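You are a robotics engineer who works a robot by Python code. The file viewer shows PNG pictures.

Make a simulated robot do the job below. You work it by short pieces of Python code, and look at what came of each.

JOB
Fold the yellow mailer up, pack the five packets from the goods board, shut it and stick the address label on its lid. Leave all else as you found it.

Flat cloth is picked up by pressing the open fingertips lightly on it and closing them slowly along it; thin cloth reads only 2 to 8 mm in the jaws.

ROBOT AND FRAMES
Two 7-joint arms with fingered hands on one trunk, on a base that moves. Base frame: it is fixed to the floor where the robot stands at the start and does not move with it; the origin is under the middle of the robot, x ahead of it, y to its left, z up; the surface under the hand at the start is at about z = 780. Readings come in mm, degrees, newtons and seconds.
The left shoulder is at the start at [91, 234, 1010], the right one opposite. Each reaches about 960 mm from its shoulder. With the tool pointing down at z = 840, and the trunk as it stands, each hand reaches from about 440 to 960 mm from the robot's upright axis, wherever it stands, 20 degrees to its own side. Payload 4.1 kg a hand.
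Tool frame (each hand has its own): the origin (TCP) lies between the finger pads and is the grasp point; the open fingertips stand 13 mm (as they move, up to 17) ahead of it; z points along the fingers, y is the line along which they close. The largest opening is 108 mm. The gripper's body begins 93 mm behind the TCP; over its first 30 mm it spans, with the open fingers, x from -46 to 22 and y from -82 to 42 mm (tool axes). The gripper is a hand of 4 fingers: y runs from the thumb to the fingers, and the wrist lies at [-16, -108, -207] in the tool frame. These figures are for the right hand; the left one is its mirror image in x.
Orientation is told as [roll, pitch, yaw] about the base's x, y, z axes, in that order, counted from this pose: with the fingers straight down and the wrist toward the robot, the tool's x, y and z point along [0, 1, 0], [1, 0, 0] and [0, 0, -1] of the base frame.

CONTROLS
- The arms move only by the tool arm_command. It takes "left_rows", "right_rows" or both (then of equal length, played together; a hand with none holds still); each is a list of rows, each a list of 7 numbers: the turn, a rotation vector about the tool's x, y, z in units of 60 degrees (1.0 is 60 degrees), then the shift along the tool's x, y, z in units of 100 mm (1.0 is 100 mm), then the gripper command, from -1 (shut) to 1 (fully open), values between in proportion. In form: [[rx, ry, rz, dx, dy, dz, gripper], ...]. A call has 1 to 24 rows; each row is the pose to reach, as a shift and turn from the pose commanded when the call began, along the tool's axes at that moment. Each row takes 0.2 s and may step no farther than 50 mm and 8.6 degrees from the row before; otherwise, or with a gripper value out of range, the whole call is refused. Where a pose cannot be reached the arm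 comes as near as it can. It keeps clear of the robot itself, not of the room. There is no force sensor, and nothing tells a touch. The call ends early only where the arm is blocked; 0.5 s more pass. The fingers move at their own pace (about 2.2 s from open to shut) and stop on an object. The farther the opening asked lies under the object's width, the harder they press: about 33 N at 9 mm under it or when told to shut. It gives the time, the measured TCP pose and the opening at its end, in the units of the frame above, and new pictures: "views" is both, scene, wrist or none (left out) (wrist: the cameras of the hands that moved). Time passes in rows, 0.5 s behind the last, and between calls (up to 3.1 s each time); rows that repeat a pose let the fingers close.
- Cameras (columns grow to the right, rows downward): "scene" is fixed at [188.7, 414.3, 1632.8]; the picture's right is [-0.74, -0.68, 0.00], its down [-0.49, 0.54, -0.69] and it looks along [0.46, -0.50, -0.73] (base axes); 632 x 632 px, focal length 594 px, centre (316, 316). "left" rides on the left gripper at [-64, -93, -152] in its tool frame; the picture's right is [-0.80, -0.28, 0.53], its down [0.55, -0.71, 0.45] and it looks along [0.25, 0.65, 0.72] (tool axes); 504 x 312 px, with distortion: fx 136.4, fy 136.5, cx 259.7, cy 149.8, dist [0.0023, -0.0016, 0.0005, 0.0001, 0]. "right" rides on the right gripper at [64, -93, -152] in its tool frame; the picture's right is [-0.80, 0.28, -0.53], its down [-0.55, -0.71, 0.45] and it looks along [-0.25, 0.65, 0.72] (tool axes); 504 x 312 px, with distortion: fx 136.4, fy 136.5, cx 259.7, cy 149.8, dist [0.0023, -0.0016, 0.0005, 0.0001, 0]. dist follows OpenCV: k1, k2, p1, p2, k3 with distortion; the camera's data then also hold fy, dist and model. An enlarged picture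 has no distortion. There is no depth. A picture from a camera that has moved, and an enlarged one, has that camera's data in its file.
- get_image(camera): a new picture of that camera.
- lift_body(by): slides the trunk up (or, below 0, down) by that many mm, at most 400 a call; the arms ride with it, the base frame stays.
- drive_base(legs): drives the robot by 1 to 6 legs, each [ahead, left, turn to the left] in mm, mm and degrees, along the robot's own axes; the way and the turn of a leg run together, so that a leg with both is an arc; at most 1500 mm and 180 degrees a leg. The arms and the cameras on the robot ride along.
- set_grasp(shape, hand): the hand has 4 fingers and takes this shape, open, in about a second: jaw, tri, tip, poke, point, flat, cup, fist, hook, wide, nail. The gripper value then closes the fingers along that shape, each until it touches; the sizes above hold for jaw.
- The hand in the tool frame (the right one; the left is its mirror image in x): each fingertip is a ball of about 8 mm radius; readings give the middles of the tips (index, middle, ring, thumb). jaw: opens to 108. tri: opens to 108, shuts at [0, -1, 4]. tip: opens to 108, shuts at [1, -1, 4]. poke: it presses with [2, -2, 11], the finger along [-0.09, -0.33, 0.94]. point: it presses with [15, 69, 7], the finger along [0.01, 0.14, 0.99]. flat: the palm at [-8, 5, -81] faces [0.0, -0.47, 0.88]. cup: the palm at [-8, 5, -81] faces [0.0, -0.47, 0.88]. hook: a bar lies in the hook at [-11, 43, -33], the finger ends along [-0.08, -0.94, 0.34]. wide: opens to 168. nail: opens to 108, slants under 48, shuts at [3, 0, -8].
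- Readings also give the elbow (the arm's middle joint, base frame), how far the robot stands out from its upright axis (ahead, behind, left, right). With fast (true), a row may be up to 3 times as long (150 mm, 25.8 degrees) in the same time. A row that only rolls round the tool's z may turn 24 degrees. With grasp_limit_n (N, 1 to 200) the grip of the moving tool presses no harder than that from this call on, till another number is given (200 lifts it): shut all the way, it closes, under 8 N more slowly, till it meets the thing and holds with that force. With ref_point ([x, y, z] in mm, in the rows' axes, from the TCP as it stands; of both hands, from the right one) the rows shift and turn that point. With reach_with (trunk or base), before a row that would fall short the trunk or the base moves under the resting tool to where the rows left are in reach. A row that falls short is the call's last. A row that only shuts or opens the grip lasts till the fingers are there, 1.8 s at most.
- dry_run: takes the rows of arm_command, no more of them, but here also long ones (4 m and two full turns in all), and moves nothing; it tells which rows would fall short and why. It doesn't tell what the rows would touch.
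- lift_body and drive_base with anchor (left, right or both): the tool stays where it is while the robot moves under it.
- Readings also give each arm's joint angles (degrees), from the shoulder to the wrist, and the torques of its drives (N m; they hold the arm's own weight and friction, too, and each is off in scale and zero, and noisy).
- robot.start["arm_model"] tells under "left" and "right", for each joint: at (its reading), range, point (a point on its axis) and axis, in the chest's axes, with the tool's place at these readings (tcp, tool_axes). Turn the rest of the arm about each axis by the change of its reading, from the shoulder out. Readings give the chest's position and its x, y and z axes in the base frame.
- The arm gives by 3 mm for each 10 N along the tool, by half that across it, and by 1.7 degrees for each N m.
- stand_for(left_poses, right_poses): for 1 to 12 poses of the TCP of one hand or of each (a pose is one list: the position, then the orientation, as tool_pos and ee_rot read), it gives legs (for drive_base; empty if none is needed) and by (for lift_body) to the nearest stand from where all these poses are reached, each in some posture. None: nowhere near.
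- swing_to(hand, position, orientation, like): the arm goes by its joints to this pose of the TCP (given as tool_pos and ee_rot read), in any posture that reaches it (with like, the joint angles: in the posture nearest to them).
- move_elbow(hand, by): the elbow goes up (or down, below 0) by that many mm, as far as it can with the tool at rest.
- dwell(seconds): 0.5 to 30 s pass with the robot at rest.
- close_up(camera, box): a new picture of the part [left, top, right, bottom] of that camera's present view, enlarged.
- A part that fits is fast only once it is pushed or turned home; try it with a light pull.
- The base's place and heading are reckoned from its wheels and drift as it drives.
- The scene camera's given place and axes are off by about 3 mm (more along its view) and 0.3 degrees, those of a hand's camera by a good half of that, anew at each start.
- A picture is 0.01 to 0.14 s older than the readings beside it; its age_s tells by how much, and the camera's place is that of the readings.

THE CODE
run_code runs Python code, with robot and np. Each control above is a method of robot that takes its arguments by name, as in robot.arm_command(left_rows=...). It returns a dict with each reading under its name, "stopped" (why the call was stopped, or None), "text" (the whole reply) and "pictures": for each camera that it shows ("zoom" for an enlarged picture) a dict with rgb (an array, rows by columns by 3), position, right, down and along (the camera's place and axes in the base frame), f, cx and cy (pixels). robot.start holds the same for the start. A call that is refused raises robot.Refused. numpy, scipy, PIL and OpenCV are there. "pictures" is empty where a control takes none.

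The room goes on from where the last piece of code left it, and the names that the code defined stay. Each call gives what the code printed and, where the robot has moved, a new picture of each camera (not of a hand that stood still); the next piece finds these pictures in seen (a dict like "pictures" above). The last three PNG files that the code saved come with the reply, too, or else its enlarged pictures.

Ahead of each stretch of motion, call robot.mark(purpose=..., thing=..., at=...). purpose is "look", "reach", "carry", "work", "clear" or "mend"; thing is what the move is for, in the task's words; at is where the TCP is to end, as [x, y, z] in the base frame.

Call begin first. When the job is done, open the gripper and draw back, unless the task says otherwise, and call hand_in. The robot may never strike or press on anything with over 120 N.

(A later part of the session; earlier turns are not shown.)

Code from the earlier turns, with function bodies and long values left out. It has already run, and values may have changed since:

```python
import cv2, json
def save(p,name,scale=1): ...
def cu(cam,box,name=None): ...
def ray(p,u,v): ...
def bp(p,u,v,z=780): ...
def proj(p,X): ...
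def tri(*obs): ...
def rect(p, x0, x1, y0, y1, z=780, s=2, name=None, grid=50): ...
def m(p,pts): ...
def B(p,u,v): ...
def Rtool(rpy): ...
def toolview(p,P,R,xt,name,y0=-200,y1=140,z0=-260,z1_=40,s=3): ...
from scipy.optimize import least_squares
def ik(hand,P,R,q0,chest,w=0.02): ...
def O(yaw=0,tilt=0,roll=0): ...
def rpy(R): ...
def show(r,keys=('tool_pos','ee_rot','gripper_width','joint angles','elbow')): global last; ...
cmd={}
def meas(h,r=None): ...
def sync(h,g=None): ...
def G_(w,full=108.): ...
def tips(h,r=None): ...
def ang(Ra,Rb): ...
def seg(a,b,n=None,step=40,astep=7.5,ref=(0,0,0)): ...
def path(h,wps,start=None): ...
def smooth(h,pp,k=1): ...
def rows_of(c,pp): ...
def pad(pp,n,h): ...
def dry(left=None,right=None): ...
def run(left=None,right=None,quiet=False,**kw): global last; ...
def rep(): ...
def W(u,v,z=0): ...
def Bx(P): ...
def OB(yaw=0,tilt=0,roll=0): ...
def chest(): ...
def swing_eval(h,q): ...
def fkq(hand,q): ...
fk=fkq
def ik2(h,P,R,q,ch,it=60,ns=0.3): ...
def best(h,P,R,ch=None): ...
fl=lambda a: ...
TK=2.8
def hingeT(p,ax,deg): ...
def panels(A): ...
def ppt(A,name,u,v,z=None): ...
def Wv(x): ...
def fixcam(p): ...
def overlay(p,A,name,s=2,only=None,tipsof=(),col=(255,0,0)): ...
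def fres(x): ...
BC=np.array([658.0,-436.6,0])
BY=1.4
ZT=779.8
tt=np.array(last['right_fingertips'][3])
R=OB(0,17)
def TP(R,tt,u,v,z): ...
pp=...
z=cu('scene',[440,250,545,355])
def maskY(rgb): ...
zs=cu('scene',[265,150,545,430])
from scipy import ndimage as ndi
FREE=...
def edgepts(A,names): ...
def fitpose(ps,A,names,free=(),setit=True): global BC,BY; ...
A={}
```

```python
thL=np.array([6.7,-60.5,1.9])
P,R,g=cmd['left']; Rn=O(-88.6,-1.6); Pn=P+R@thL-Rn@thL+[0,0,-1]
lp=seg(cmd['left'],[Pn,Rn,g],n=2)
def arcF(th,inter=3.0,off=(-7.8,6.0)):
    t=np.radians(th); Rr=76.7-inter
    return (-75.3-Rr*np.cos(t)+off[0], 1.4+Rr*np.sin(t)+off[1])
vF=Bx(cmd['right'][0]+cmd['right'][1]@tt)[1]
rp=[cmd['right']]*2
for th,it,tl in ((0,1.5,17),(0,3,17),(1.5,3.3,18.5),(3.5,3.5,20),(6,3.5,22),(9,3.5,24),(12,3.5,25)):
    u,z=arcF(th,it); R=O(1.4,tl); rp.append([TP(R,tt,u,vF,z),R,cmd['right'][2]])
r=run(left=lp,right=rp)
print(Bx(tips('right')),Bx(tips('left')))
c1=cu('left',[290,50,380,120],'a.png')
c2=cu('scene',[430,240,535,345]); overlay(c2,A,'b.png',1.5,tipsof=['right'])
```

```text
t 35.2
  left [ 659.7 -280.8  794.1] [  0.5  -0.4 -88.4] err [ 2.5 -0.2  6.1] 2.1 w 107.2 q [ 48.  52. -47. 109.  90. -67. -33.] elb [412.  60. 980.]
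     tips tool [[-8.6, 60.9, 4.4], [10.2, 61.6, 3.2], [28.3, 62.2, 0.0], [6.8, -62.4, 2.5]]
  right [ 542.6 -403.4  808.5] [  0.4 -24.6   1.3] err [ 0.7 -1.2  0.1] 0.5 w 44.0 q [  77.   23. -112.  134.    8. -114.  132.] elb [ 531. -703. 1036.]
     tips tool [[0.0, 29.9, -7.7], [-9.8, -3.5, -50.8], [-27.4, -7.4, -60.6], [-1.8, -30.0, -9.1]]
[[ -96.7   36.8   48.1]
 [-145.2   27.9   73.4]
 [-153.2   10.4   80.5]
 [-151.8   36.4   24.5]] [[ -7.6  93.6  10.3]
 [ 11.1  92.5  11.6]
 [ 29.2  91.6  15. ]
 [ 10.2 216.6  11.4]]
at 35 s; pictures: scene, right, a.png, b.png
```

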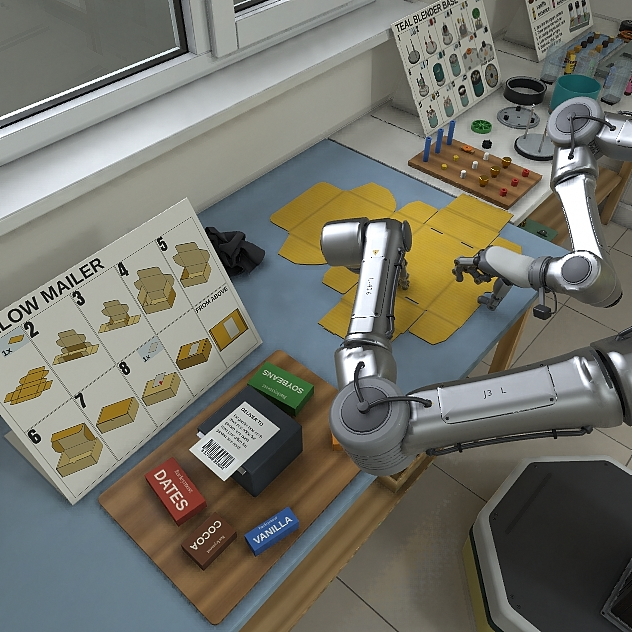

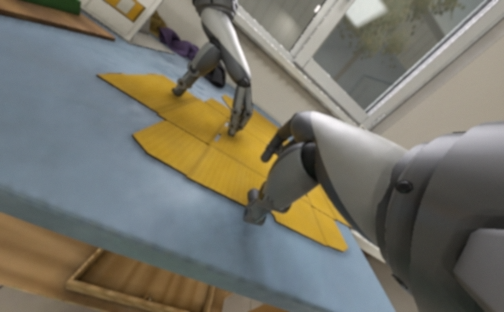

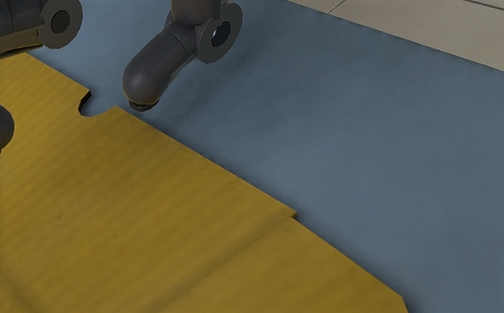

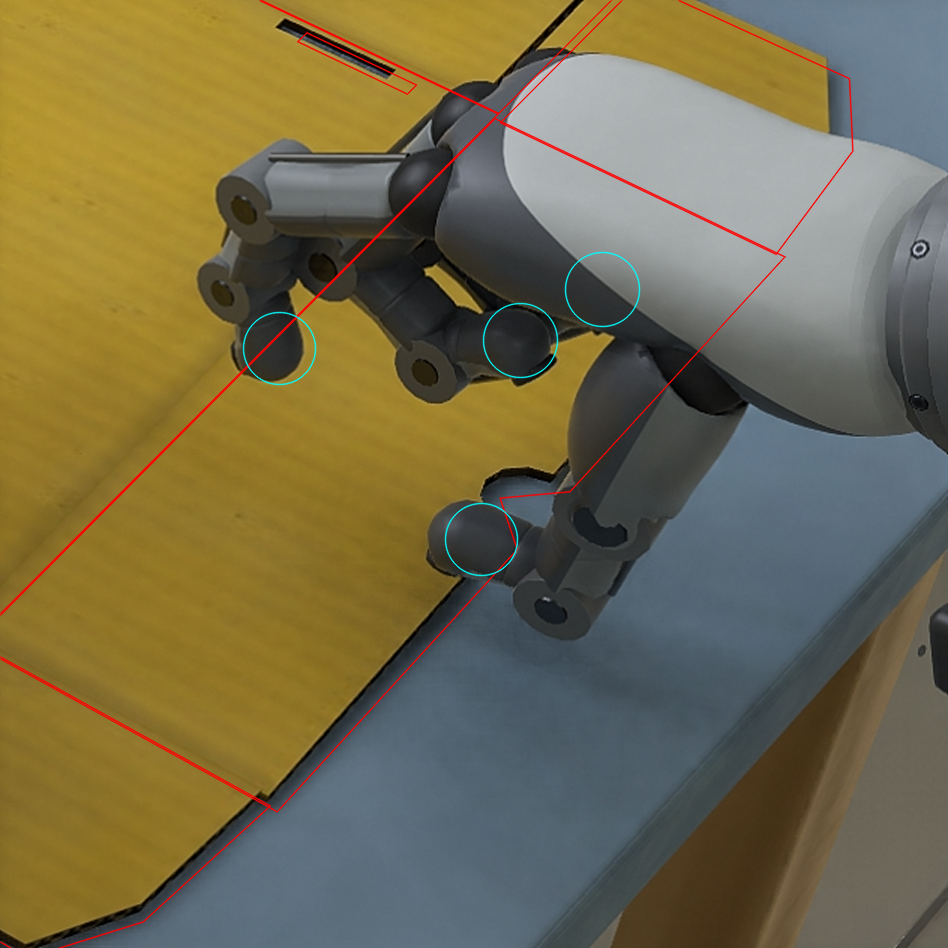

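```python
C0=BC.copy();Y0=BY
zs=cu('scene',[265,150,545,430]); fitpose([zs],A,list(FREE),free=('F',))
w=np.radians(BY-Y0); d=BC-C0; print('pivot uv',Bx(np.array([BC[0]-d[1]/w,BC[1]+d[0]/w,0])))
print(last['left_joint torques'],last['right_joint torques'])
def Jt(h,pt):
    p,r,pts,ax=fk(h,last[h+'_joint angles']); return np.cross(ax,pt-chest()-pts)/1000
print((Jt('left',tips('left')[0])*10).round(2).T.tolist())
print(Bx(tips('right')),Bx(tips('left')))
cu('left',[225,115,305,255],'a.png')
```

```text
fit [669.35, -435.07, 3.53, 0.73] inliers 362 of 508
pivot uv [  20.8  318.3 -779.8]
[12.63, 8.82, 4.24, 2.37, -0.76, -1.42, -0.21] [18.7, 5.31, 7.86, 3.92, -1.44, -0.6, 0.11]
[[2.78, 1.82, 2.85, -3.23, -2.19, 1.54, 0.11], [-1.5, 5.68, -0.23, -2.57, -1.29, -1.82, -0.21], [4.88, 0.04, 4.46, 1.49, 0.46, 1.38, 0.16]]
[[-100.6   38.4   48.1]
 [-149.2   30.2   73.4]
 [-157.5   12.8   80.5]
 [-155.7   38.8   24.5]] [[-10.7  94.   10.3]
 [  8.   92.6  11.6]
 [ 26.   91.5  15. ]
 [  8.8 216.7  11.4]]
at 35 s; pictures: a.png
```

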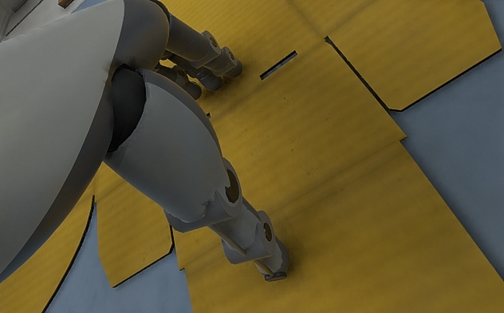

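```python
A['F']=0
tt=np.array(last['right_fingertips'][3]); sync('right'); R=OB(0,7); vF=45
robot.mark(purpose='mend',thing='get the thumbnail under the front wall',at=fl(TP(R,tt,-155,vF,7)))
pp=path('right',[(TP(R,tt,-167,vF,15),R,None,dict(n=3,ref=tt)),(TP(R,tt,-165,vF,6.5),R,None,dict(n=2)),(TP(R,tt,-154,vF,6.5),R,None,dict(n=5))])
r=run(right=pp)
print(Bx(tips('right')),Bx(tips('left')),last['right_joint torques'])
c1=cu('left',[305,65,350,95],'a.png')
c2=cu('scene',[430,240,535,345]); overlay(c2,A,'b.png',1.5,tipsof=['right'])
```

```text
t 37.7
  left [ 659.7 -280.9  794.4] [  0.6  -0.3 -88.3] err [ 2.5 -0.3  6.4] 2.0 w 106.0 q [ 48.  52. -47. 109.  90. -67. -33.] elb [415.  60. 983.]
     tips tool [[-8.6, 60.9, 4.4], [10.2, 61.6, 3.2], [28.3, 62.2, 0.0], [6.8, -62.4, 2.5]]
  right [ 541.5 -396.2  785.8] [ 0.  -7.   3.7] err [-2.1 -0.3  4.9] 0.2 w 46.8 q [  77.   28. -104.  132.   23.  -98.  124.] elb [ 529. -732. 1050.]
     tips tool [[0.0, 29.9, -7.7], [-9.8, -3.5, -50.8], [-27.1, -7.2, -59.2], [-2.3, -32.9, -8.5]]
[[ -96.5   46.7   17.3]
 [-134.9   36.8   56. ]
 [-139.5   19.5   63.9]
 [-158.9   44.3   10.4]] [[-10.6  93.9  10.4]
 [  8.1  92.6  11.8]
 [ 26.2  91.4  15.2]
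 [  8.7 216.6  11.8]] [17.69, 6.88, 6.02, 1.2, -0.58, -0.7, -0.06]
at 38 s; pictures: scene, right, a.png, b.png
```

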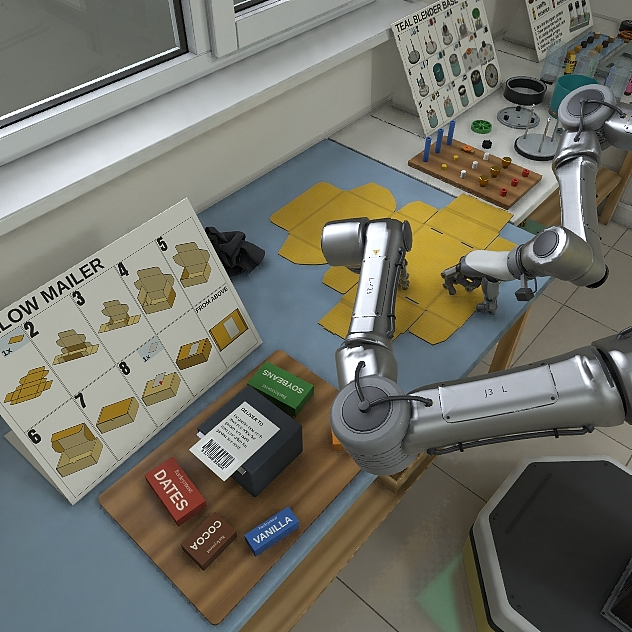

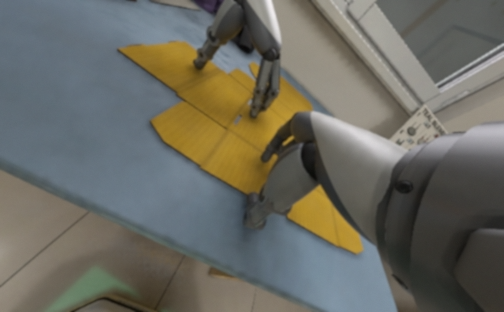

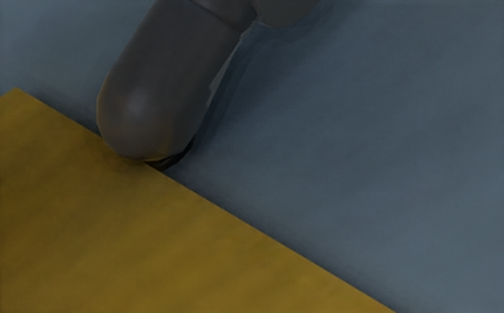

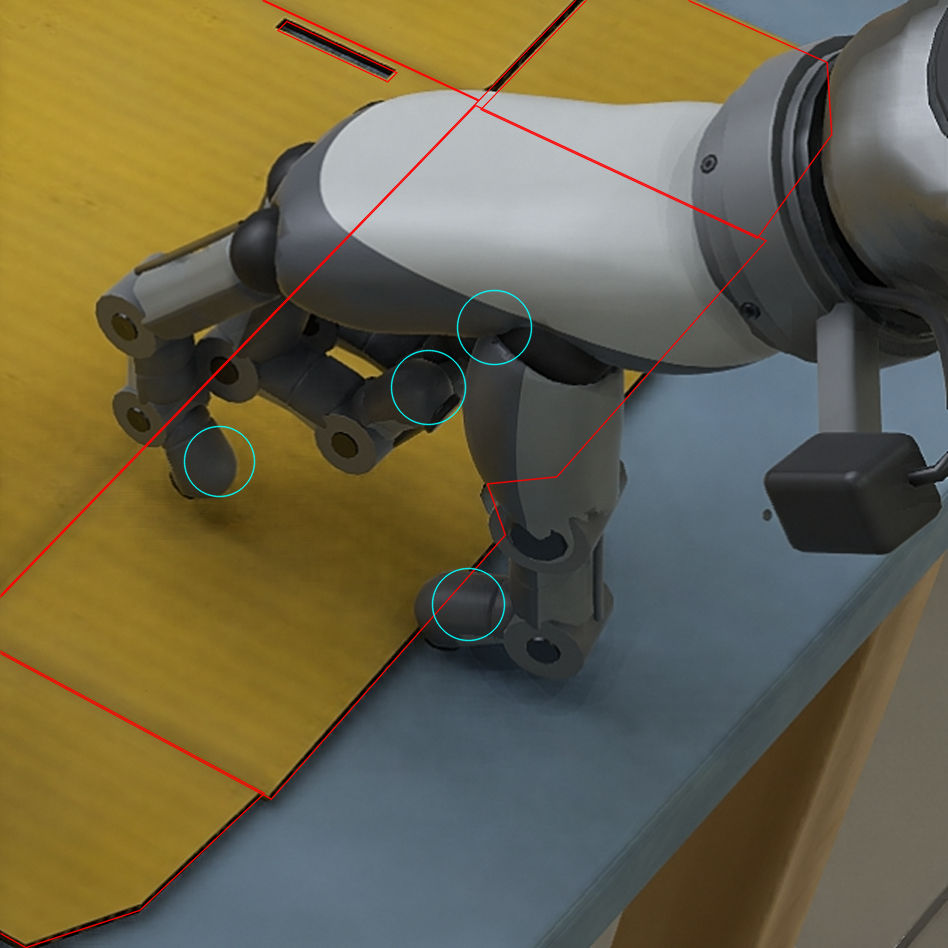

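```python
pp=path('right',[(TP(R,tt,-149,vF,7.5),R,None,dict(n=3))])
r=run(right=pp)
print(Bx(tips('right')),Bx(tips('left')),last['right_joint torques'])
c1=cu('left',[305,65,350,95],'a.png')
c2=cu('scene',[430,240,535,345]); overlay(c2,A,'b.png',1.5,tipsof=['right'])
c3=cu('right',[215,160,299,212],'c.png')
```

```text
t 38.8
  left [ 659.7 -281.   794.6] [  0.6  -0.3 -88.2] err [ 2.5 -0.4  6.6] 2.0 w 106.0 q [ 48.  52. -47. 109.  90. -67. -33.] elb [415.  60. 983.]
     tips tool [[-8.6, 60.9, 4.4], [10.2, 61.6, 3.2], [28.3, 62.2, 0.0], [6.8, -62.4, 2.5]]
  right [ 545.  -395.3  784.9] [ 0.1 -6.8  3.8] err [-3.6  0.3  3. ] 0.4 w 47.0 q [  77.   28. -103.  132.   23.  -97.  124.] elb [ 528. -731. 1056.]
     tips tool [[0.0, 29.9, -7.7], [-9.8, -3.5, -50.8], [-27.1, -7.2, -59.2], [-2.4, -35.8, -9.4]]
[[ -92.9   47.5   16.3]
 [-131.1   37.4   55.1]
 [-135.7   20.1   63. ]
 [-158.3   44.8   10.2]] [[-10.5  93.7  10.6]
 [  8.2  92.5  12. ]
 [ 26.3  91.3  15.4]
 [  8.5 216.5  12. ]] [18.66, 7.73, 6.7, -0.98, -1.53, -1.37, 0.07]
at 39 s; pictures: scene, right, a.png, b.png, c.png
```

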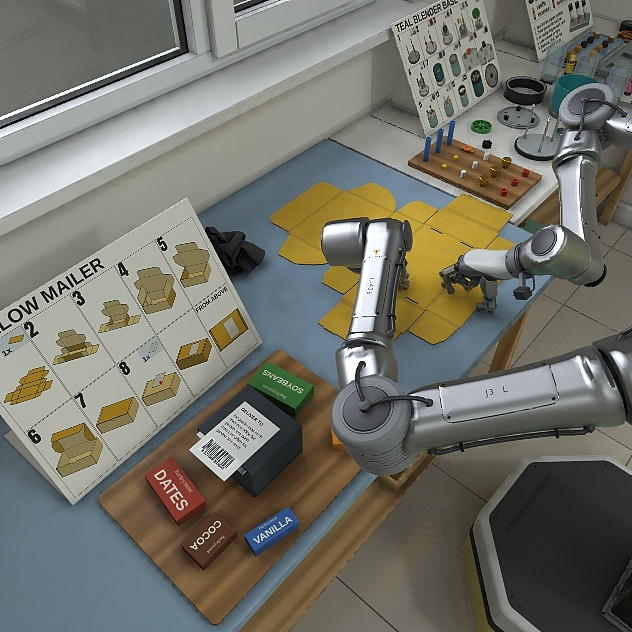

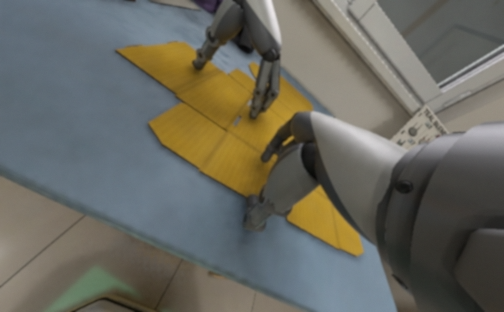

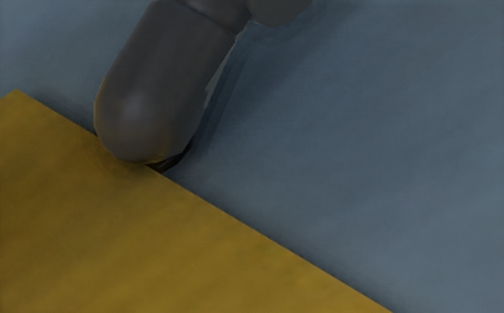

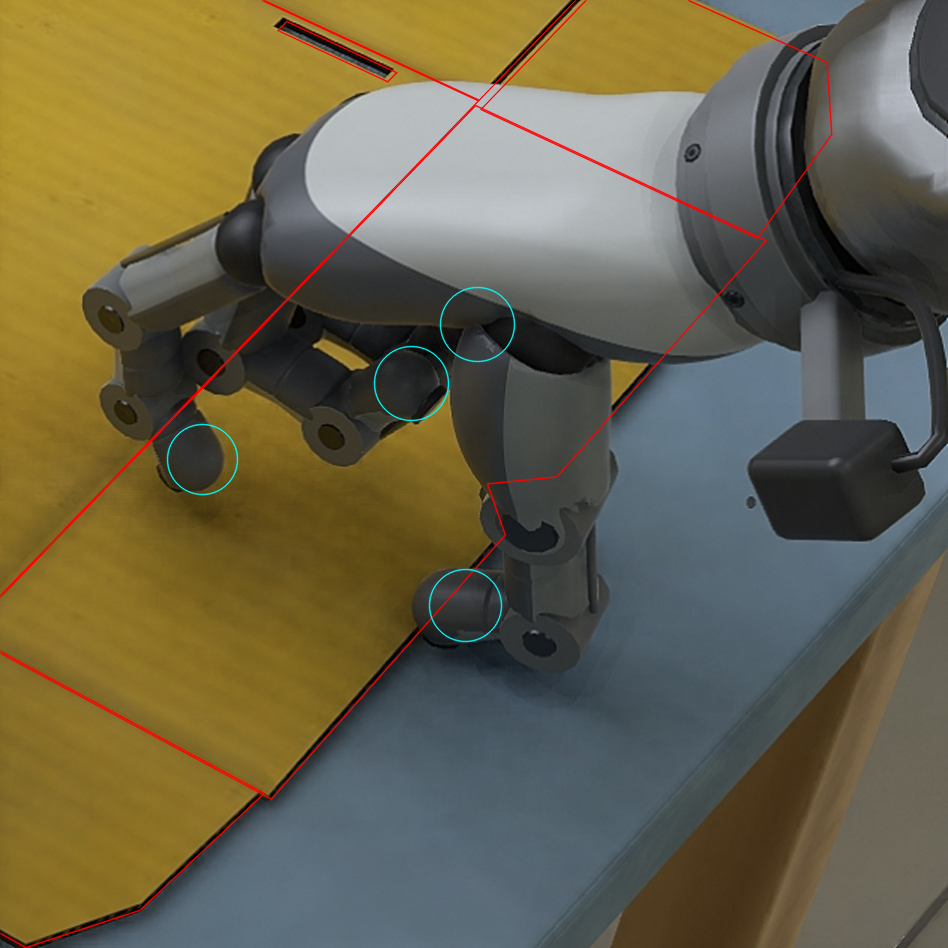

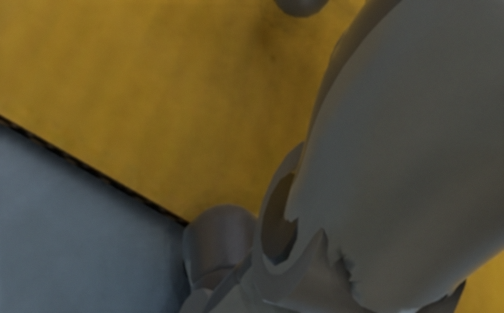

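```python
robot.mark(purpose='work',thing='lift the front wall',at=fl(TP(R,tt,-145,vF,30)))
rp=[]
for th,it,tl in ((0,8.5,7),(2,8,8.5),(4.5,7.5,10),(8,7,12),(12,7,14),(17,7,16)):
    u,z=arcF(th,it,(-6.3,8.6)); R=OB(0,tl); rp.append([TP(R,tt,u,vF,z),R,cmd['right'][2]])
r=run(right=rp)
print(Bx(tips('right')),Bx(tips('left')),last['right_joint torques'])
c1=cu('left',[290,40,380,120],'a.png')
c2=cu('scene',[430,240,535,345]); overlay(c2,dict(F=17),'b.png',1.5,tipsof=['right'])
```

```text
t 40.5
  left [ 659.2 -281.4  795.1] [  0.6  -0.3 -88.2] err [ 2.  -0.8  7.1] 2.0 w 105.3 q [ 48.  52. -47. 109.  90. -66. -33.] elb [412.  63. 984.]
     tips tool [[-8.6, 60.9, 4.4], [10.1, 61.3, 3.5], [28.3, 62.2, 0.0], [6.8, -62.4, 2.5]]
  right [ 548.7 -394.6  811.1] [  0.1 -16.3   3.6] err [-1.1  0.9  1.4] 0.3 w 45.0 q [  78.   26. -106.  134.   16. -105.  127.] elb [ 532. -719. 1056.]
     tips tool [[0.0, 29.9, -7.7], [-9.8, -3.5, -50.8], [-27.1, -7.2, -59.2], [-2.0, -30.8, -8.4]]
[[ -91.4   47.8   47.1]
 [-135.5   37.9   79.1]
 [-141.4   20.6   86.1]
 [-149.8   45.8   30.7]] [[-11.1  93.4  11.1]
 [  7.6  92.4  12.2]
 [ 25.7  91.   15.9]
 [  8.  216.2  12.5]] [19.47, 4.32, 7.99, 3.87, -1.43, -0.6, 0.13]
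at 40 s; pictures: scene, right, a.png, b.png
```

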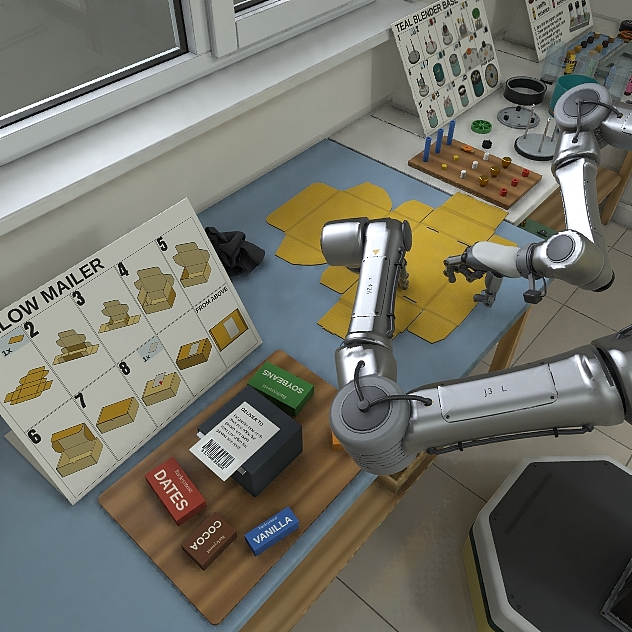

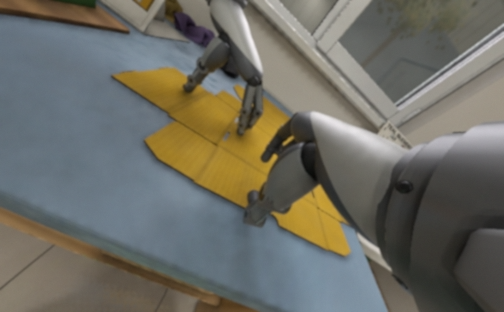

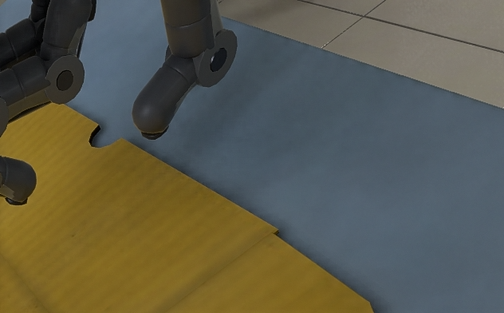

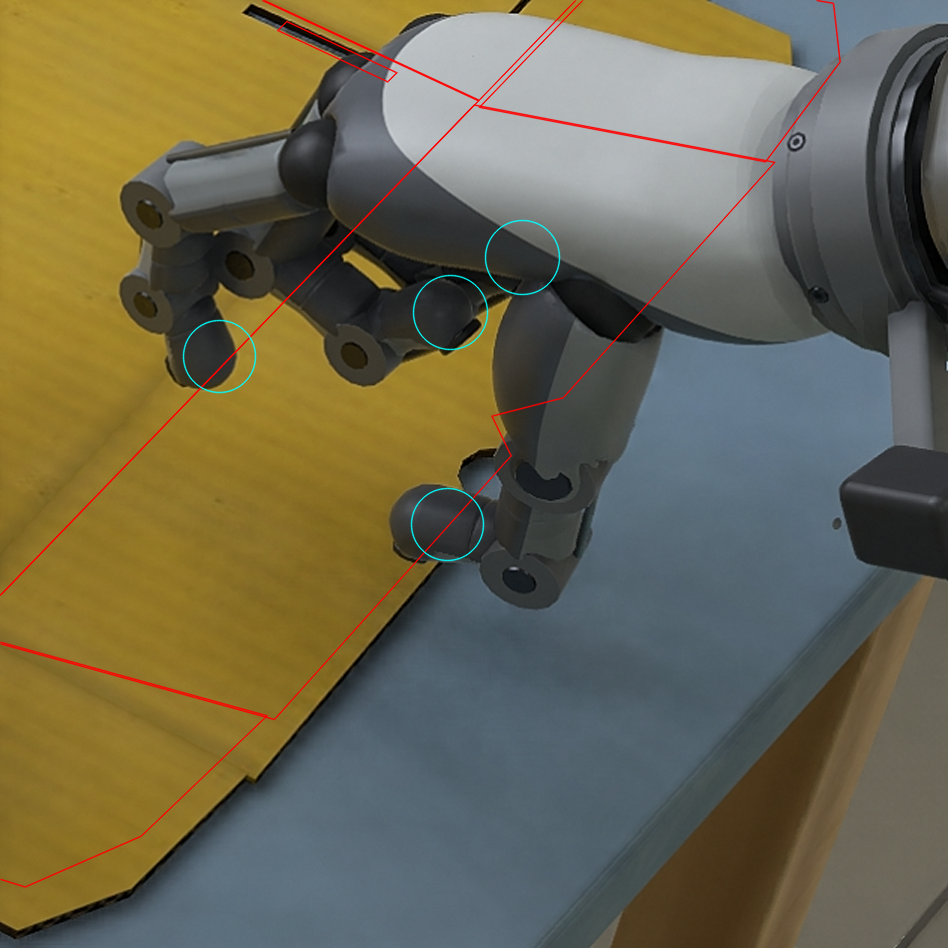

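```python
C0=BC.copy();Y0=BY
zs=cu('scene',[255,150,545,430]); fitpose([zs],A,list(FREE),free=('F',))
w=np.radians(BY-Y0); d=BC-C0; print('pivot uv',Bx(np.array([BC[0]-d[1]/w,BC[1]+d[0]/w,0])))
c2=cu('scene',[395,260,500,365]); overlay(c2,A,'b.png',1.5,tipsof=['right'])
c3=cu('right',[135,115,255,200],'c.png')
overlay(zs,A,'a.png',1.5)
```

```text
fit [676.14, -433.88, 4.69, 0.91] inliers 353 of 508
pivot uv [ -31.   338.  -779.8]
at 40 s; pictures: b.png, c.png, a.png
```

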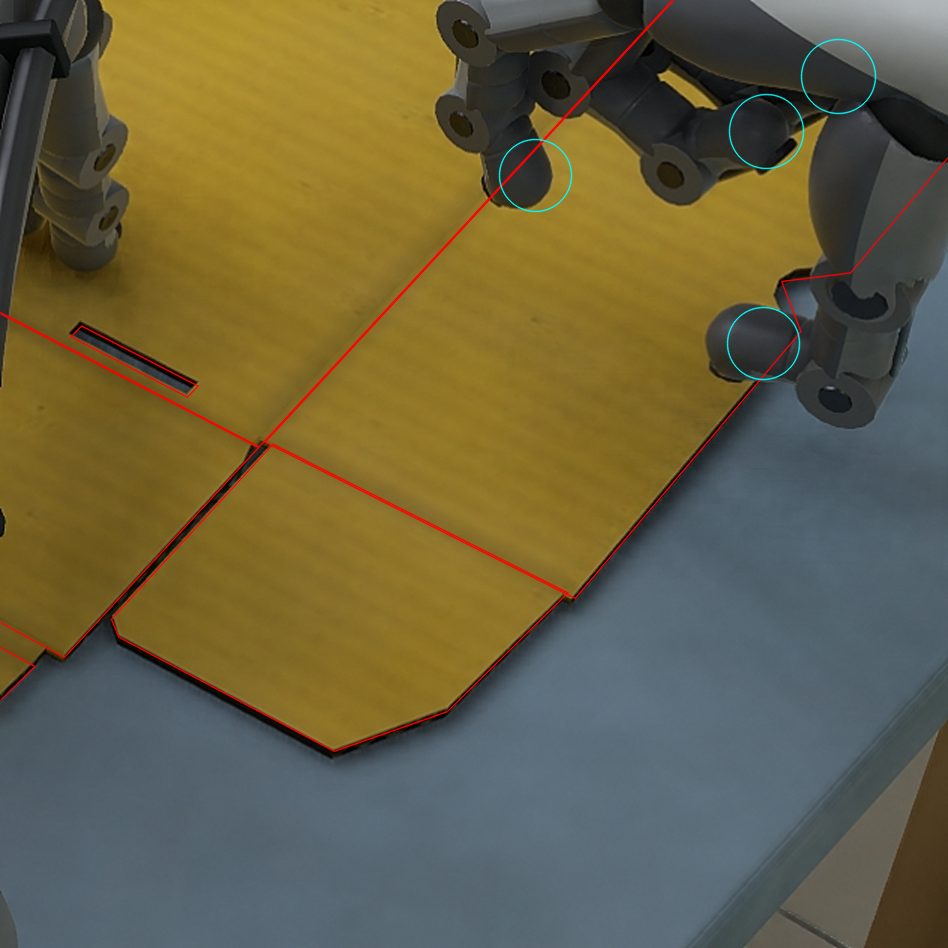

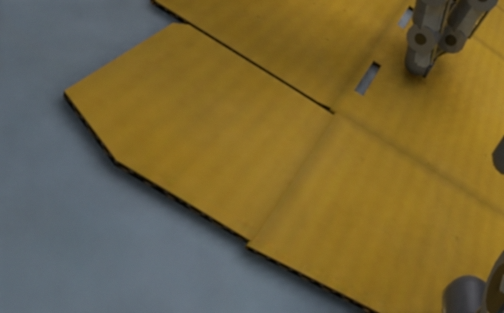

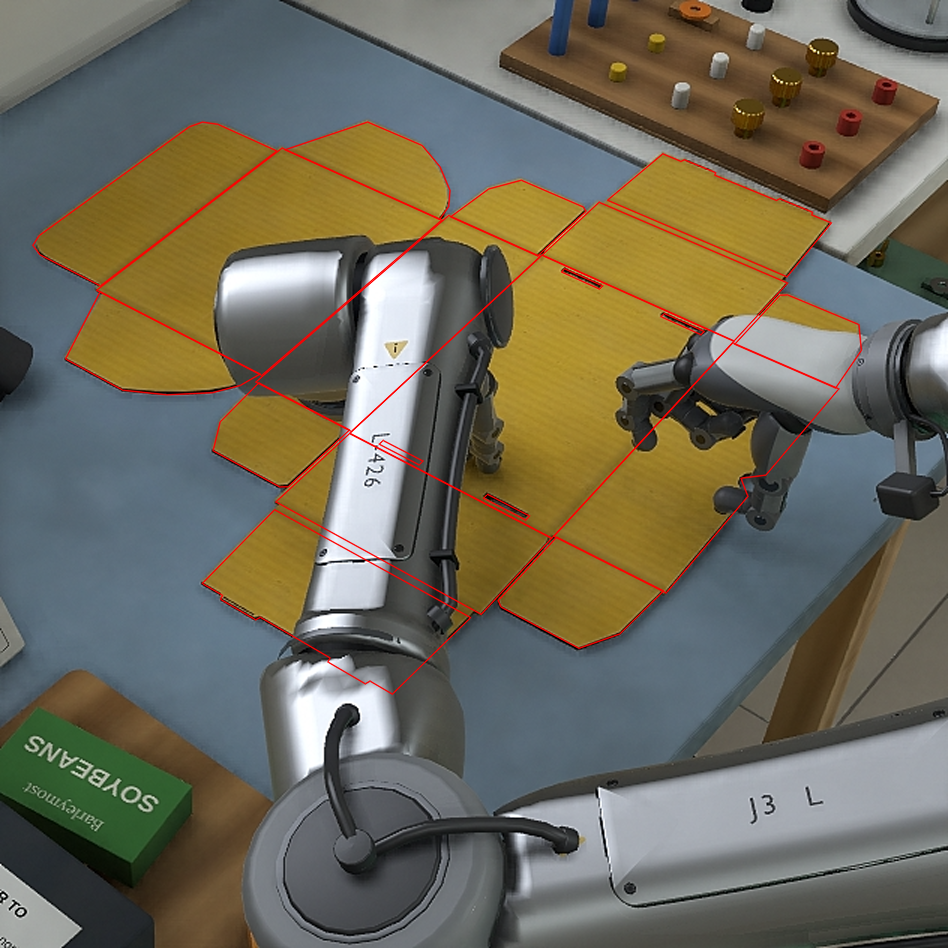

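```python
A['F']=0
ze=cu('scene',[370,190,590,410])
rect(fixcam(ze),400,760,-800,-250,780,2,'a.png')
p,r_,pts,ax=fk('right',[77,28,-103,132,23,-97,124]); J=np.cross(ax,np.array([510,-400,785])-chest()-pts)/1000
print(np.linalg.lstsq(J,np.array([18.66,7.73,6.7,-0.98,-1.53,-1.37,0.07])-np.array([19.4,5.2,8.0,3.2,-1.45,-0.6,0.13]),rcond=None)[0])
```

```text
[ 8.6  0.3 -7.8]
at 40 s; pictures: a.png
```

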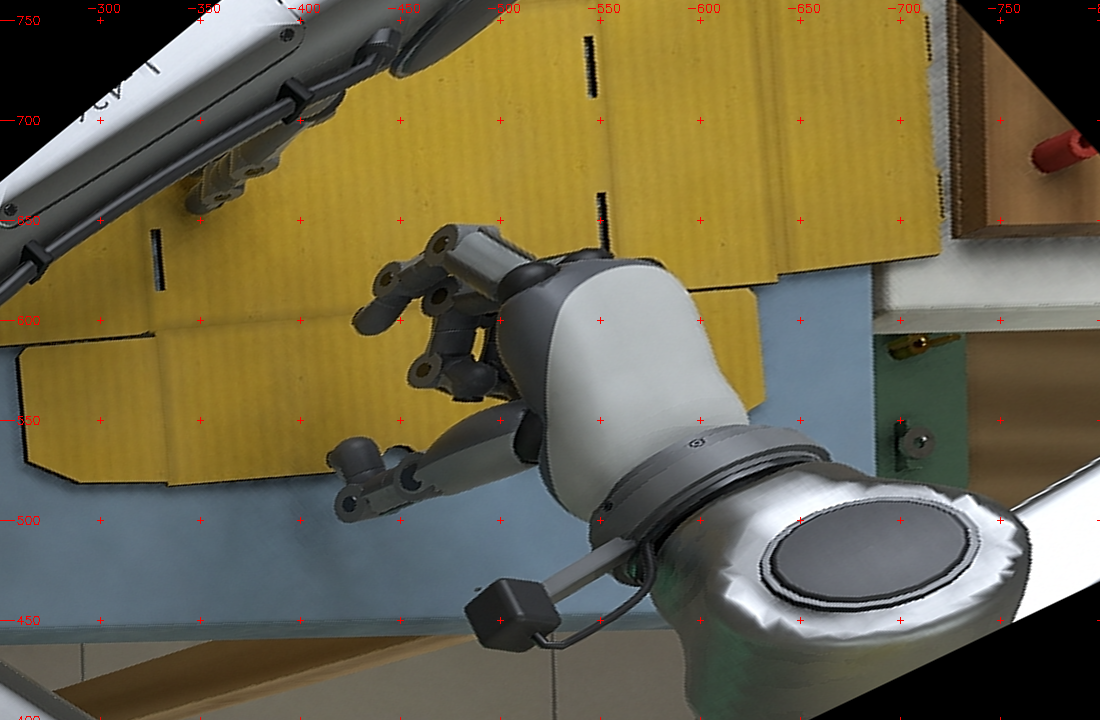

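```python
P,R,g=cmd['left']
Rn=O(-88.6,0.7); Pn=P.copy(); Pn[2]=788.6
Rn2=O(-91.9,0.7)
robot.mark(purpose='mend',thing='draw the mailer to the table edge',at=fl(Pn+[-100,0,0]))
lp=seg(cmd['left'],[Pn,Rn,g],n=1); lp+=seg(lp[-1],[Pn+[-6,0,0],Rn2,g],n=3)
r=run(left=lp)
print(Bx(tips('left')),last['left_joint torques'])
zs=cu('scene',[255,150,545,430]); fitpose([zs],A,list(FREE))
```

```text
t 41.6
  left [ 654.5 -280.3  792.7] [  0.4  -1.9 -91.8] err [3.3 0.3 4.1] 1.3 w 104.2 q [ 47.  52. -46. 108.  93. -67. -38.] elb [412.  64. 982.]
     tips tool [[-8.6, 60.9, 4.4], [10.1, 61.3, 3.5], [28.3, 62.2, 0.0], [8.4, -61.5, 1.1]]
  right [ 548.7 -394.6  811.1] [  0.1 -16.3   3.6] err [-1.1  0.9  1.4] 0.3 w 45.1 q [  78.   26. -106.  134.   16. -105.  127.] elb [ 530. -718. 1060.]
     tips tool [[0.0, 29.9, -7.7], [-9.8, -3.5, -50.8], [-27.1, -7.2, -59.2], [-2.0, -30.8, -8.4]]
[[-24.4  95.2  10.5]
 [ -5.9  92.7  11.5]
 [ 12.1  89.9  15.2]
 [  6.3 214.9   9.8]] [13.49, 8.04, 5.79, 3.69, -0.01, -1.21, -0.26]
fit [675.33, -434.17, 4.79] inliers 339 of 508
at 42 s; pictures: scene, left, 095_zoom.png
```

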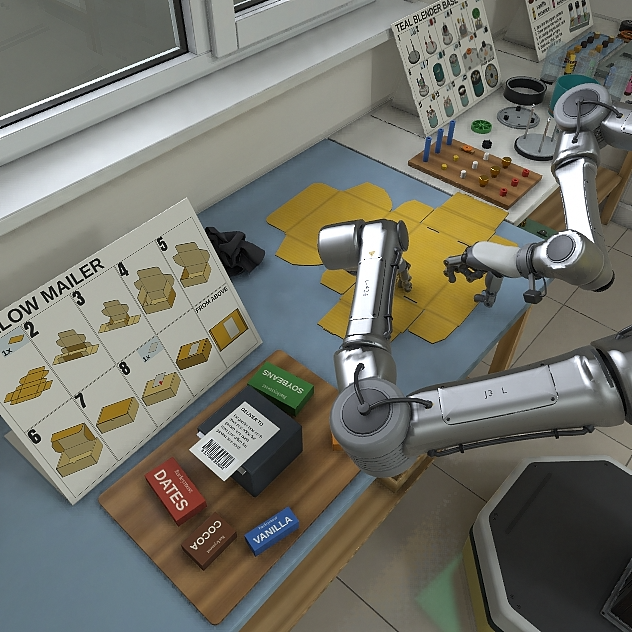

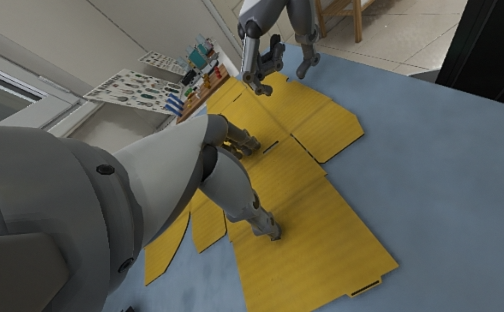

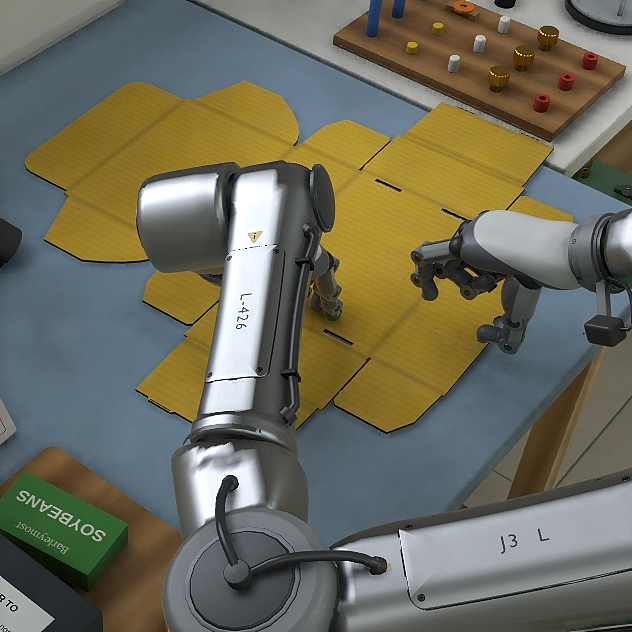

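```python
cu('scene',[388,265,428,305],'a.png')
cu('right',[222,110,262,140],'b.png')
cu('left',[250,210,300,250],'c.png')
```

```text
at 42 s; pictures: a.png, b.png, c.png
```

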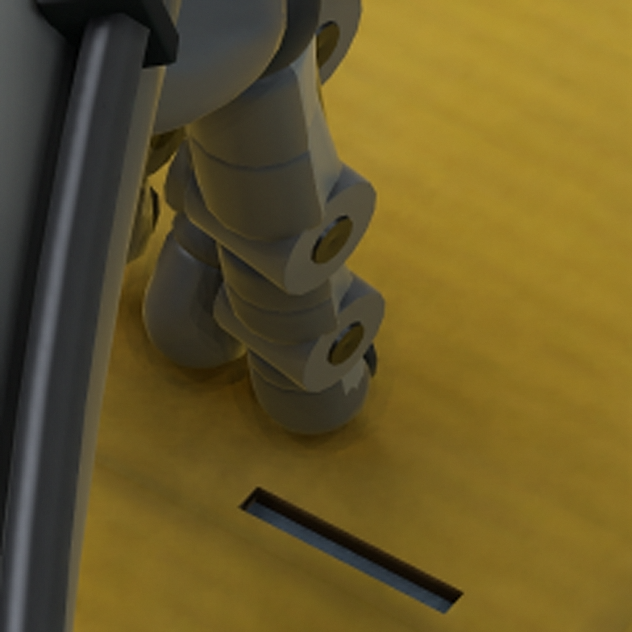

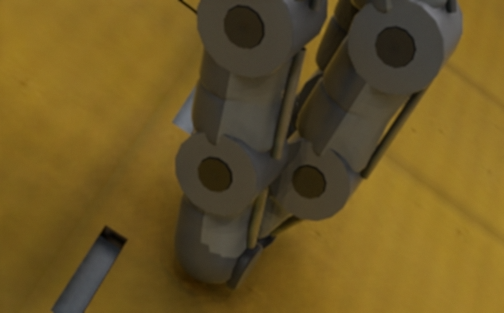

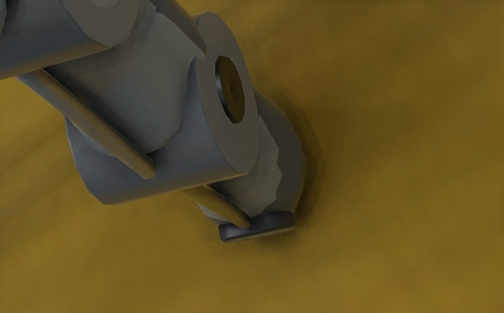

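```python
sync('left'); P,R,g=cmd['left']
robot.mark(purpose='mend',thing='hold the mailer with the finger pads',at=fl(W(5,165,0)))
r=run(left=path('left',[(P+[0,0,6],None,None,dict(n=1))]),quiet=True)
r=robot.set_grasp(shape='wide',hand='left'); last=r; rep(); print(Bx(tips('left')))
cu('right',[170,50,290,150],'b.png')
```

```text
t 43.9
  left [ 652.2 -282.2  794.1] [ -0.2  -1.  -92.1] err [-2.3 -1.9 -4.6] 1.1 w 162.3 q [ 48.  52. -46. 108.  93. -68. -37.] elb [413.  61. 985.]
     tips tool [[-8.3, 90.0, -17.4], [10.2, 90.8, -17.9], [28.1, 89.5, -19.5], [10.8, -88.7, -16.1]]
  right [ 548.9 -394.6  810.9] [  0.1 -16.1   3.5] err [-0.9  0.9  1.2] 0.1 w 45.1 q [  78.   26. -106.  134.   16. -105.  127.] elb [ 530. -718. 1060.]
     tips tool [[0.0, 29.9, -7.7], [-9.8, -3.5, -50.8], [-27.1, -7.2, -59.2], [-2.0, -30.8, -8.4]]
[[-29.3  65.3  33.3]
 [-11.   62.3  33.7]
 [  6.9  61.5  35.3]
 [ 11.1 240.4  28.8]]
at 44 s; pictures: scene, left, b.png
```

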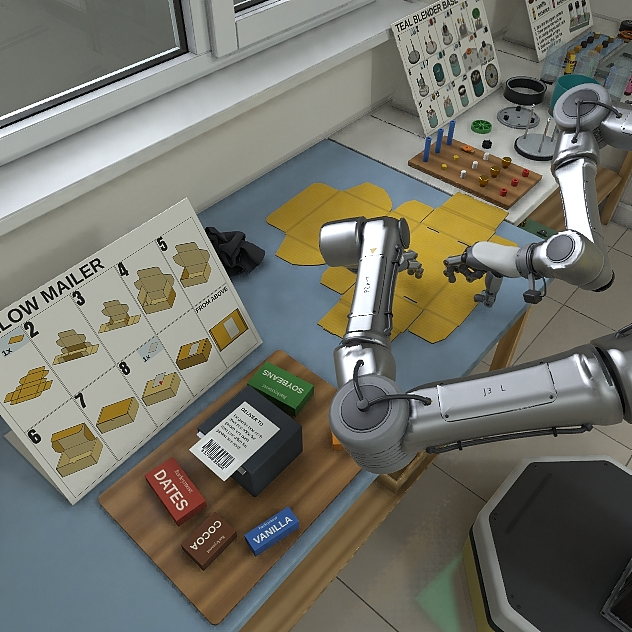

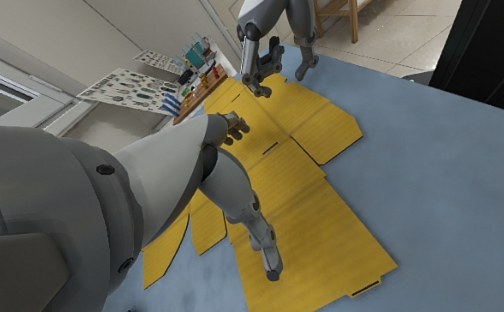

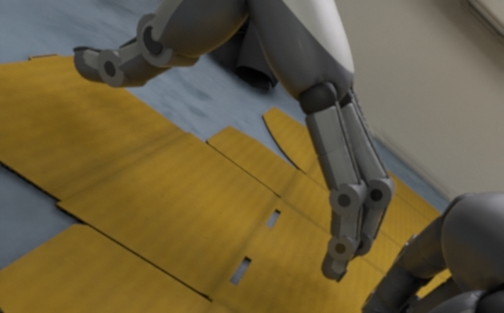

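```python
sync('left',1.0)
Rn=OB(-90,-1.2)
lp=path('left',[(W(10,172,2),Rn,None,dict(n=2)),(W(10,172,-12),Rn,None,dict(n=3))])
r=run(left=lp); print(Bx(tips('left')),last['left_joint torques'])
P,R,g=cmd['left']
lp=path('left',[(P+[-12,0,0],O(BY-90-3.3,-1.2),None,dict(n=4))])
r=run(left=lp); print(Bx(tips('left')),last['left_joint torques'])
zs=cu('scene',[255,150,545,430]); fitpose([zs],A,list(FREE))
```

```text
t 45.4
  left [ 671.6 -261.1  771.5] [  0.3   0.7 -85.2] err [0.7 0.8 3.7] 0.6 w 167.8 q [ 46.  52. -47. 106.  88. -65. -34.] elb [408.  61. 980.]
     tips tool [[-9.1, 92.6, -19.5], [9.1, 92.2, -19.3], [27.7, 93.2, -22.7], [11.3, -90.7, -17.3]]
  right [ 548.5 -394.6  811. ] [  0.1 -16.3   3.6] err [-1.3  0.9  1.3] 0.3 w 45.1 q [  78.   26. -106.  134.   16. -105.  127.] elb [ 530. -718. 1060.]
     tips tool [[0.0, 29.9, -7.7], [-9.8, -3.5, -50.8], [-27.1, -7.2, -59.2], [-2.0, -30.8, -8.4]]
[[  1.6  79.9  10. ]
 [ 19.8  80.4   9.9]
 [ 38.3  79.3  13.4]
 [ 21.9 263.3  10.2]] [15.26, 8.32, 8.46, 3.13, -0.67, 0.08, -0.28]
t 46.7
  left [ 660.5 -261.3  772.5] [  0.6   0.8 -88.4] err [1.6 0.6 4.7] 0.7 w 167.8 q [ 46.  52. -47. 107.  89. -66. -36.] elb [406.  67. 978.]
     tips tool [[-9.1, 92.6, -19.5], [9.8, 93.2, -20.1], [27.7, 93.2, -22.7], [11.3, -90.7, -17.3]]
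  right [ 548.8 -394.6  810.9] [  0.1 -16.3   3.6] err [-1.   0.9  1.2] 0.3 w 45.1 q [  78.   26. -106.  134.   16. -105.  127.] elb [ 530. -718. 1060.]
     tips tool [[0.0, 29.9, -7.7], [-9.8, -3.5, -50.8], [-27.1, -7.2, -59.2], [-2.0, -30.8, -8.4]]
[[-14.8  81.3  10.8]
 [  4.   79.6  11.6]
 [ 21.9  78.6  14.4]
 [ 15.8 263.2  11.4]] [15.33, 8.83, 7.79, 3.53, -0.36, -0.5, -0.25]
fit [673.16, -434.56, 5.41] inliers 334 of 508
at 47 s; pictures: scene, left, 106_zoom.png
```

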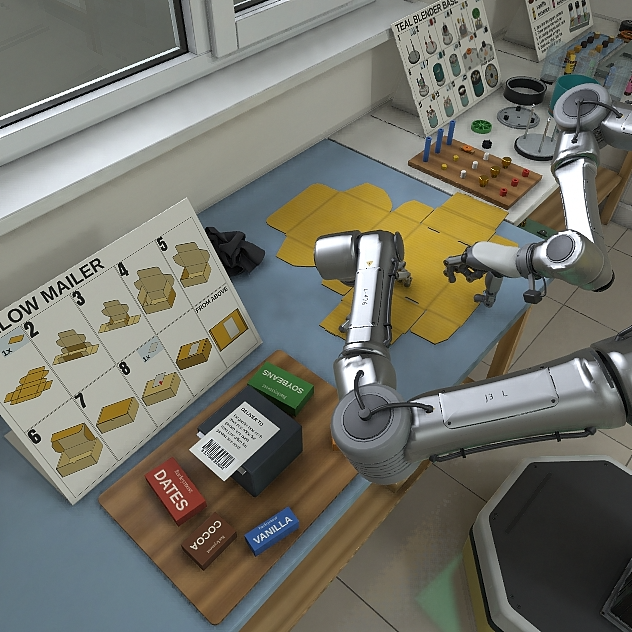

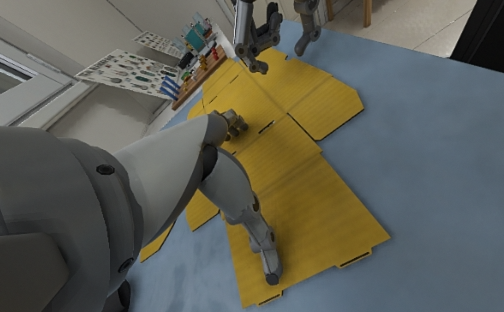

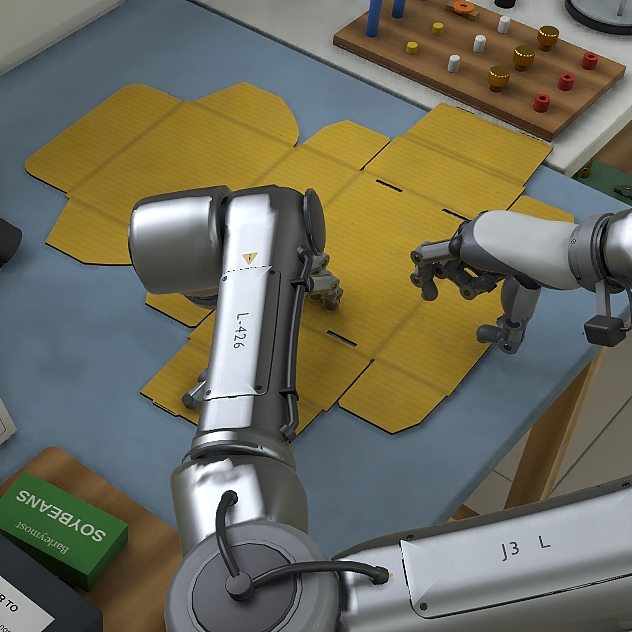

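```python
thW=np.array([11.3,-90.7,-17.3])
P,R,g=cmd['left']; y0=rpy(R)[2]
Rn=O(y0,-4.5); Pn=P+R@thW-Rn@thW
lp=seg(cmd['left'],[Pn,Rn,g],n=2,ref=thW)
lp+=seg(lp[-1],[Pn+[-10,0,0],O(y0-4,-4.5),g],n=4)
t0=tips('left')
r=run(left=lp); print(Bx(t0),Bx(tips('left')),last['left_joint torques'])
zs=cu('scene',[255,150,545,430]); fitpose([zs],A,list(FREE)); print(Bx(tips('left')))
```

```text
t 48.4
  left [ 652.7 -261.2  773.5] [  0.9   1.6 -91.3] err [ 3.8 -0.5 10.9] 3.3 w 167.5 q [ 46.  53. -48. 108.  90. -67. -38.] elb [406.  64. 977.]
     tips tool [[-9.1, 90.2, -19.6], [10.3, 94.7, -20.6], [27.7, 93.2, -22.7], [10.2, -90.1, -16.6]]
  right [ 548.6 -394.7  811. ] [  0.1 -16.3   3.6] err [-1.2  0.8  1.3] 0.3 w 45.1 q [  78.   26. -106.  134.   16. -105.  127.] elb [ 529. -717. 1057.]
     tips tool [[0.0, 29.9, -7.7], [-9.8, -3.5, -50.8], [-27.1, -7.2, -59.2], [-2.0, -30.8, -8.4]]
[[-11.7  81.6  10.8]
 [  7.1  79.8  11.6]
 [ 24.9  78.6  14.4]
 [ 20.8 263.2  11.4]] [[-24.   85.5  10.6]
 [ -5.2  78.8  11.8]
 [ 12.2  78.2  14.2]
 [ 16.3 262.3  13. ]] [6.75, 8.0, 0.61, 2.41, -0.63, -3.32, -0.5]
fit [671.79, -434.82, 5.53] inliers 337 of 508
[[-22.4  85.7  10.6]
 [ -3.7  78.9  11.8]
 [ 13.7  78.3  14.2]
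 [ 18.3 262.4  13. ]]
at 48 s; pictures: scene, left, 109_zoom.png
```

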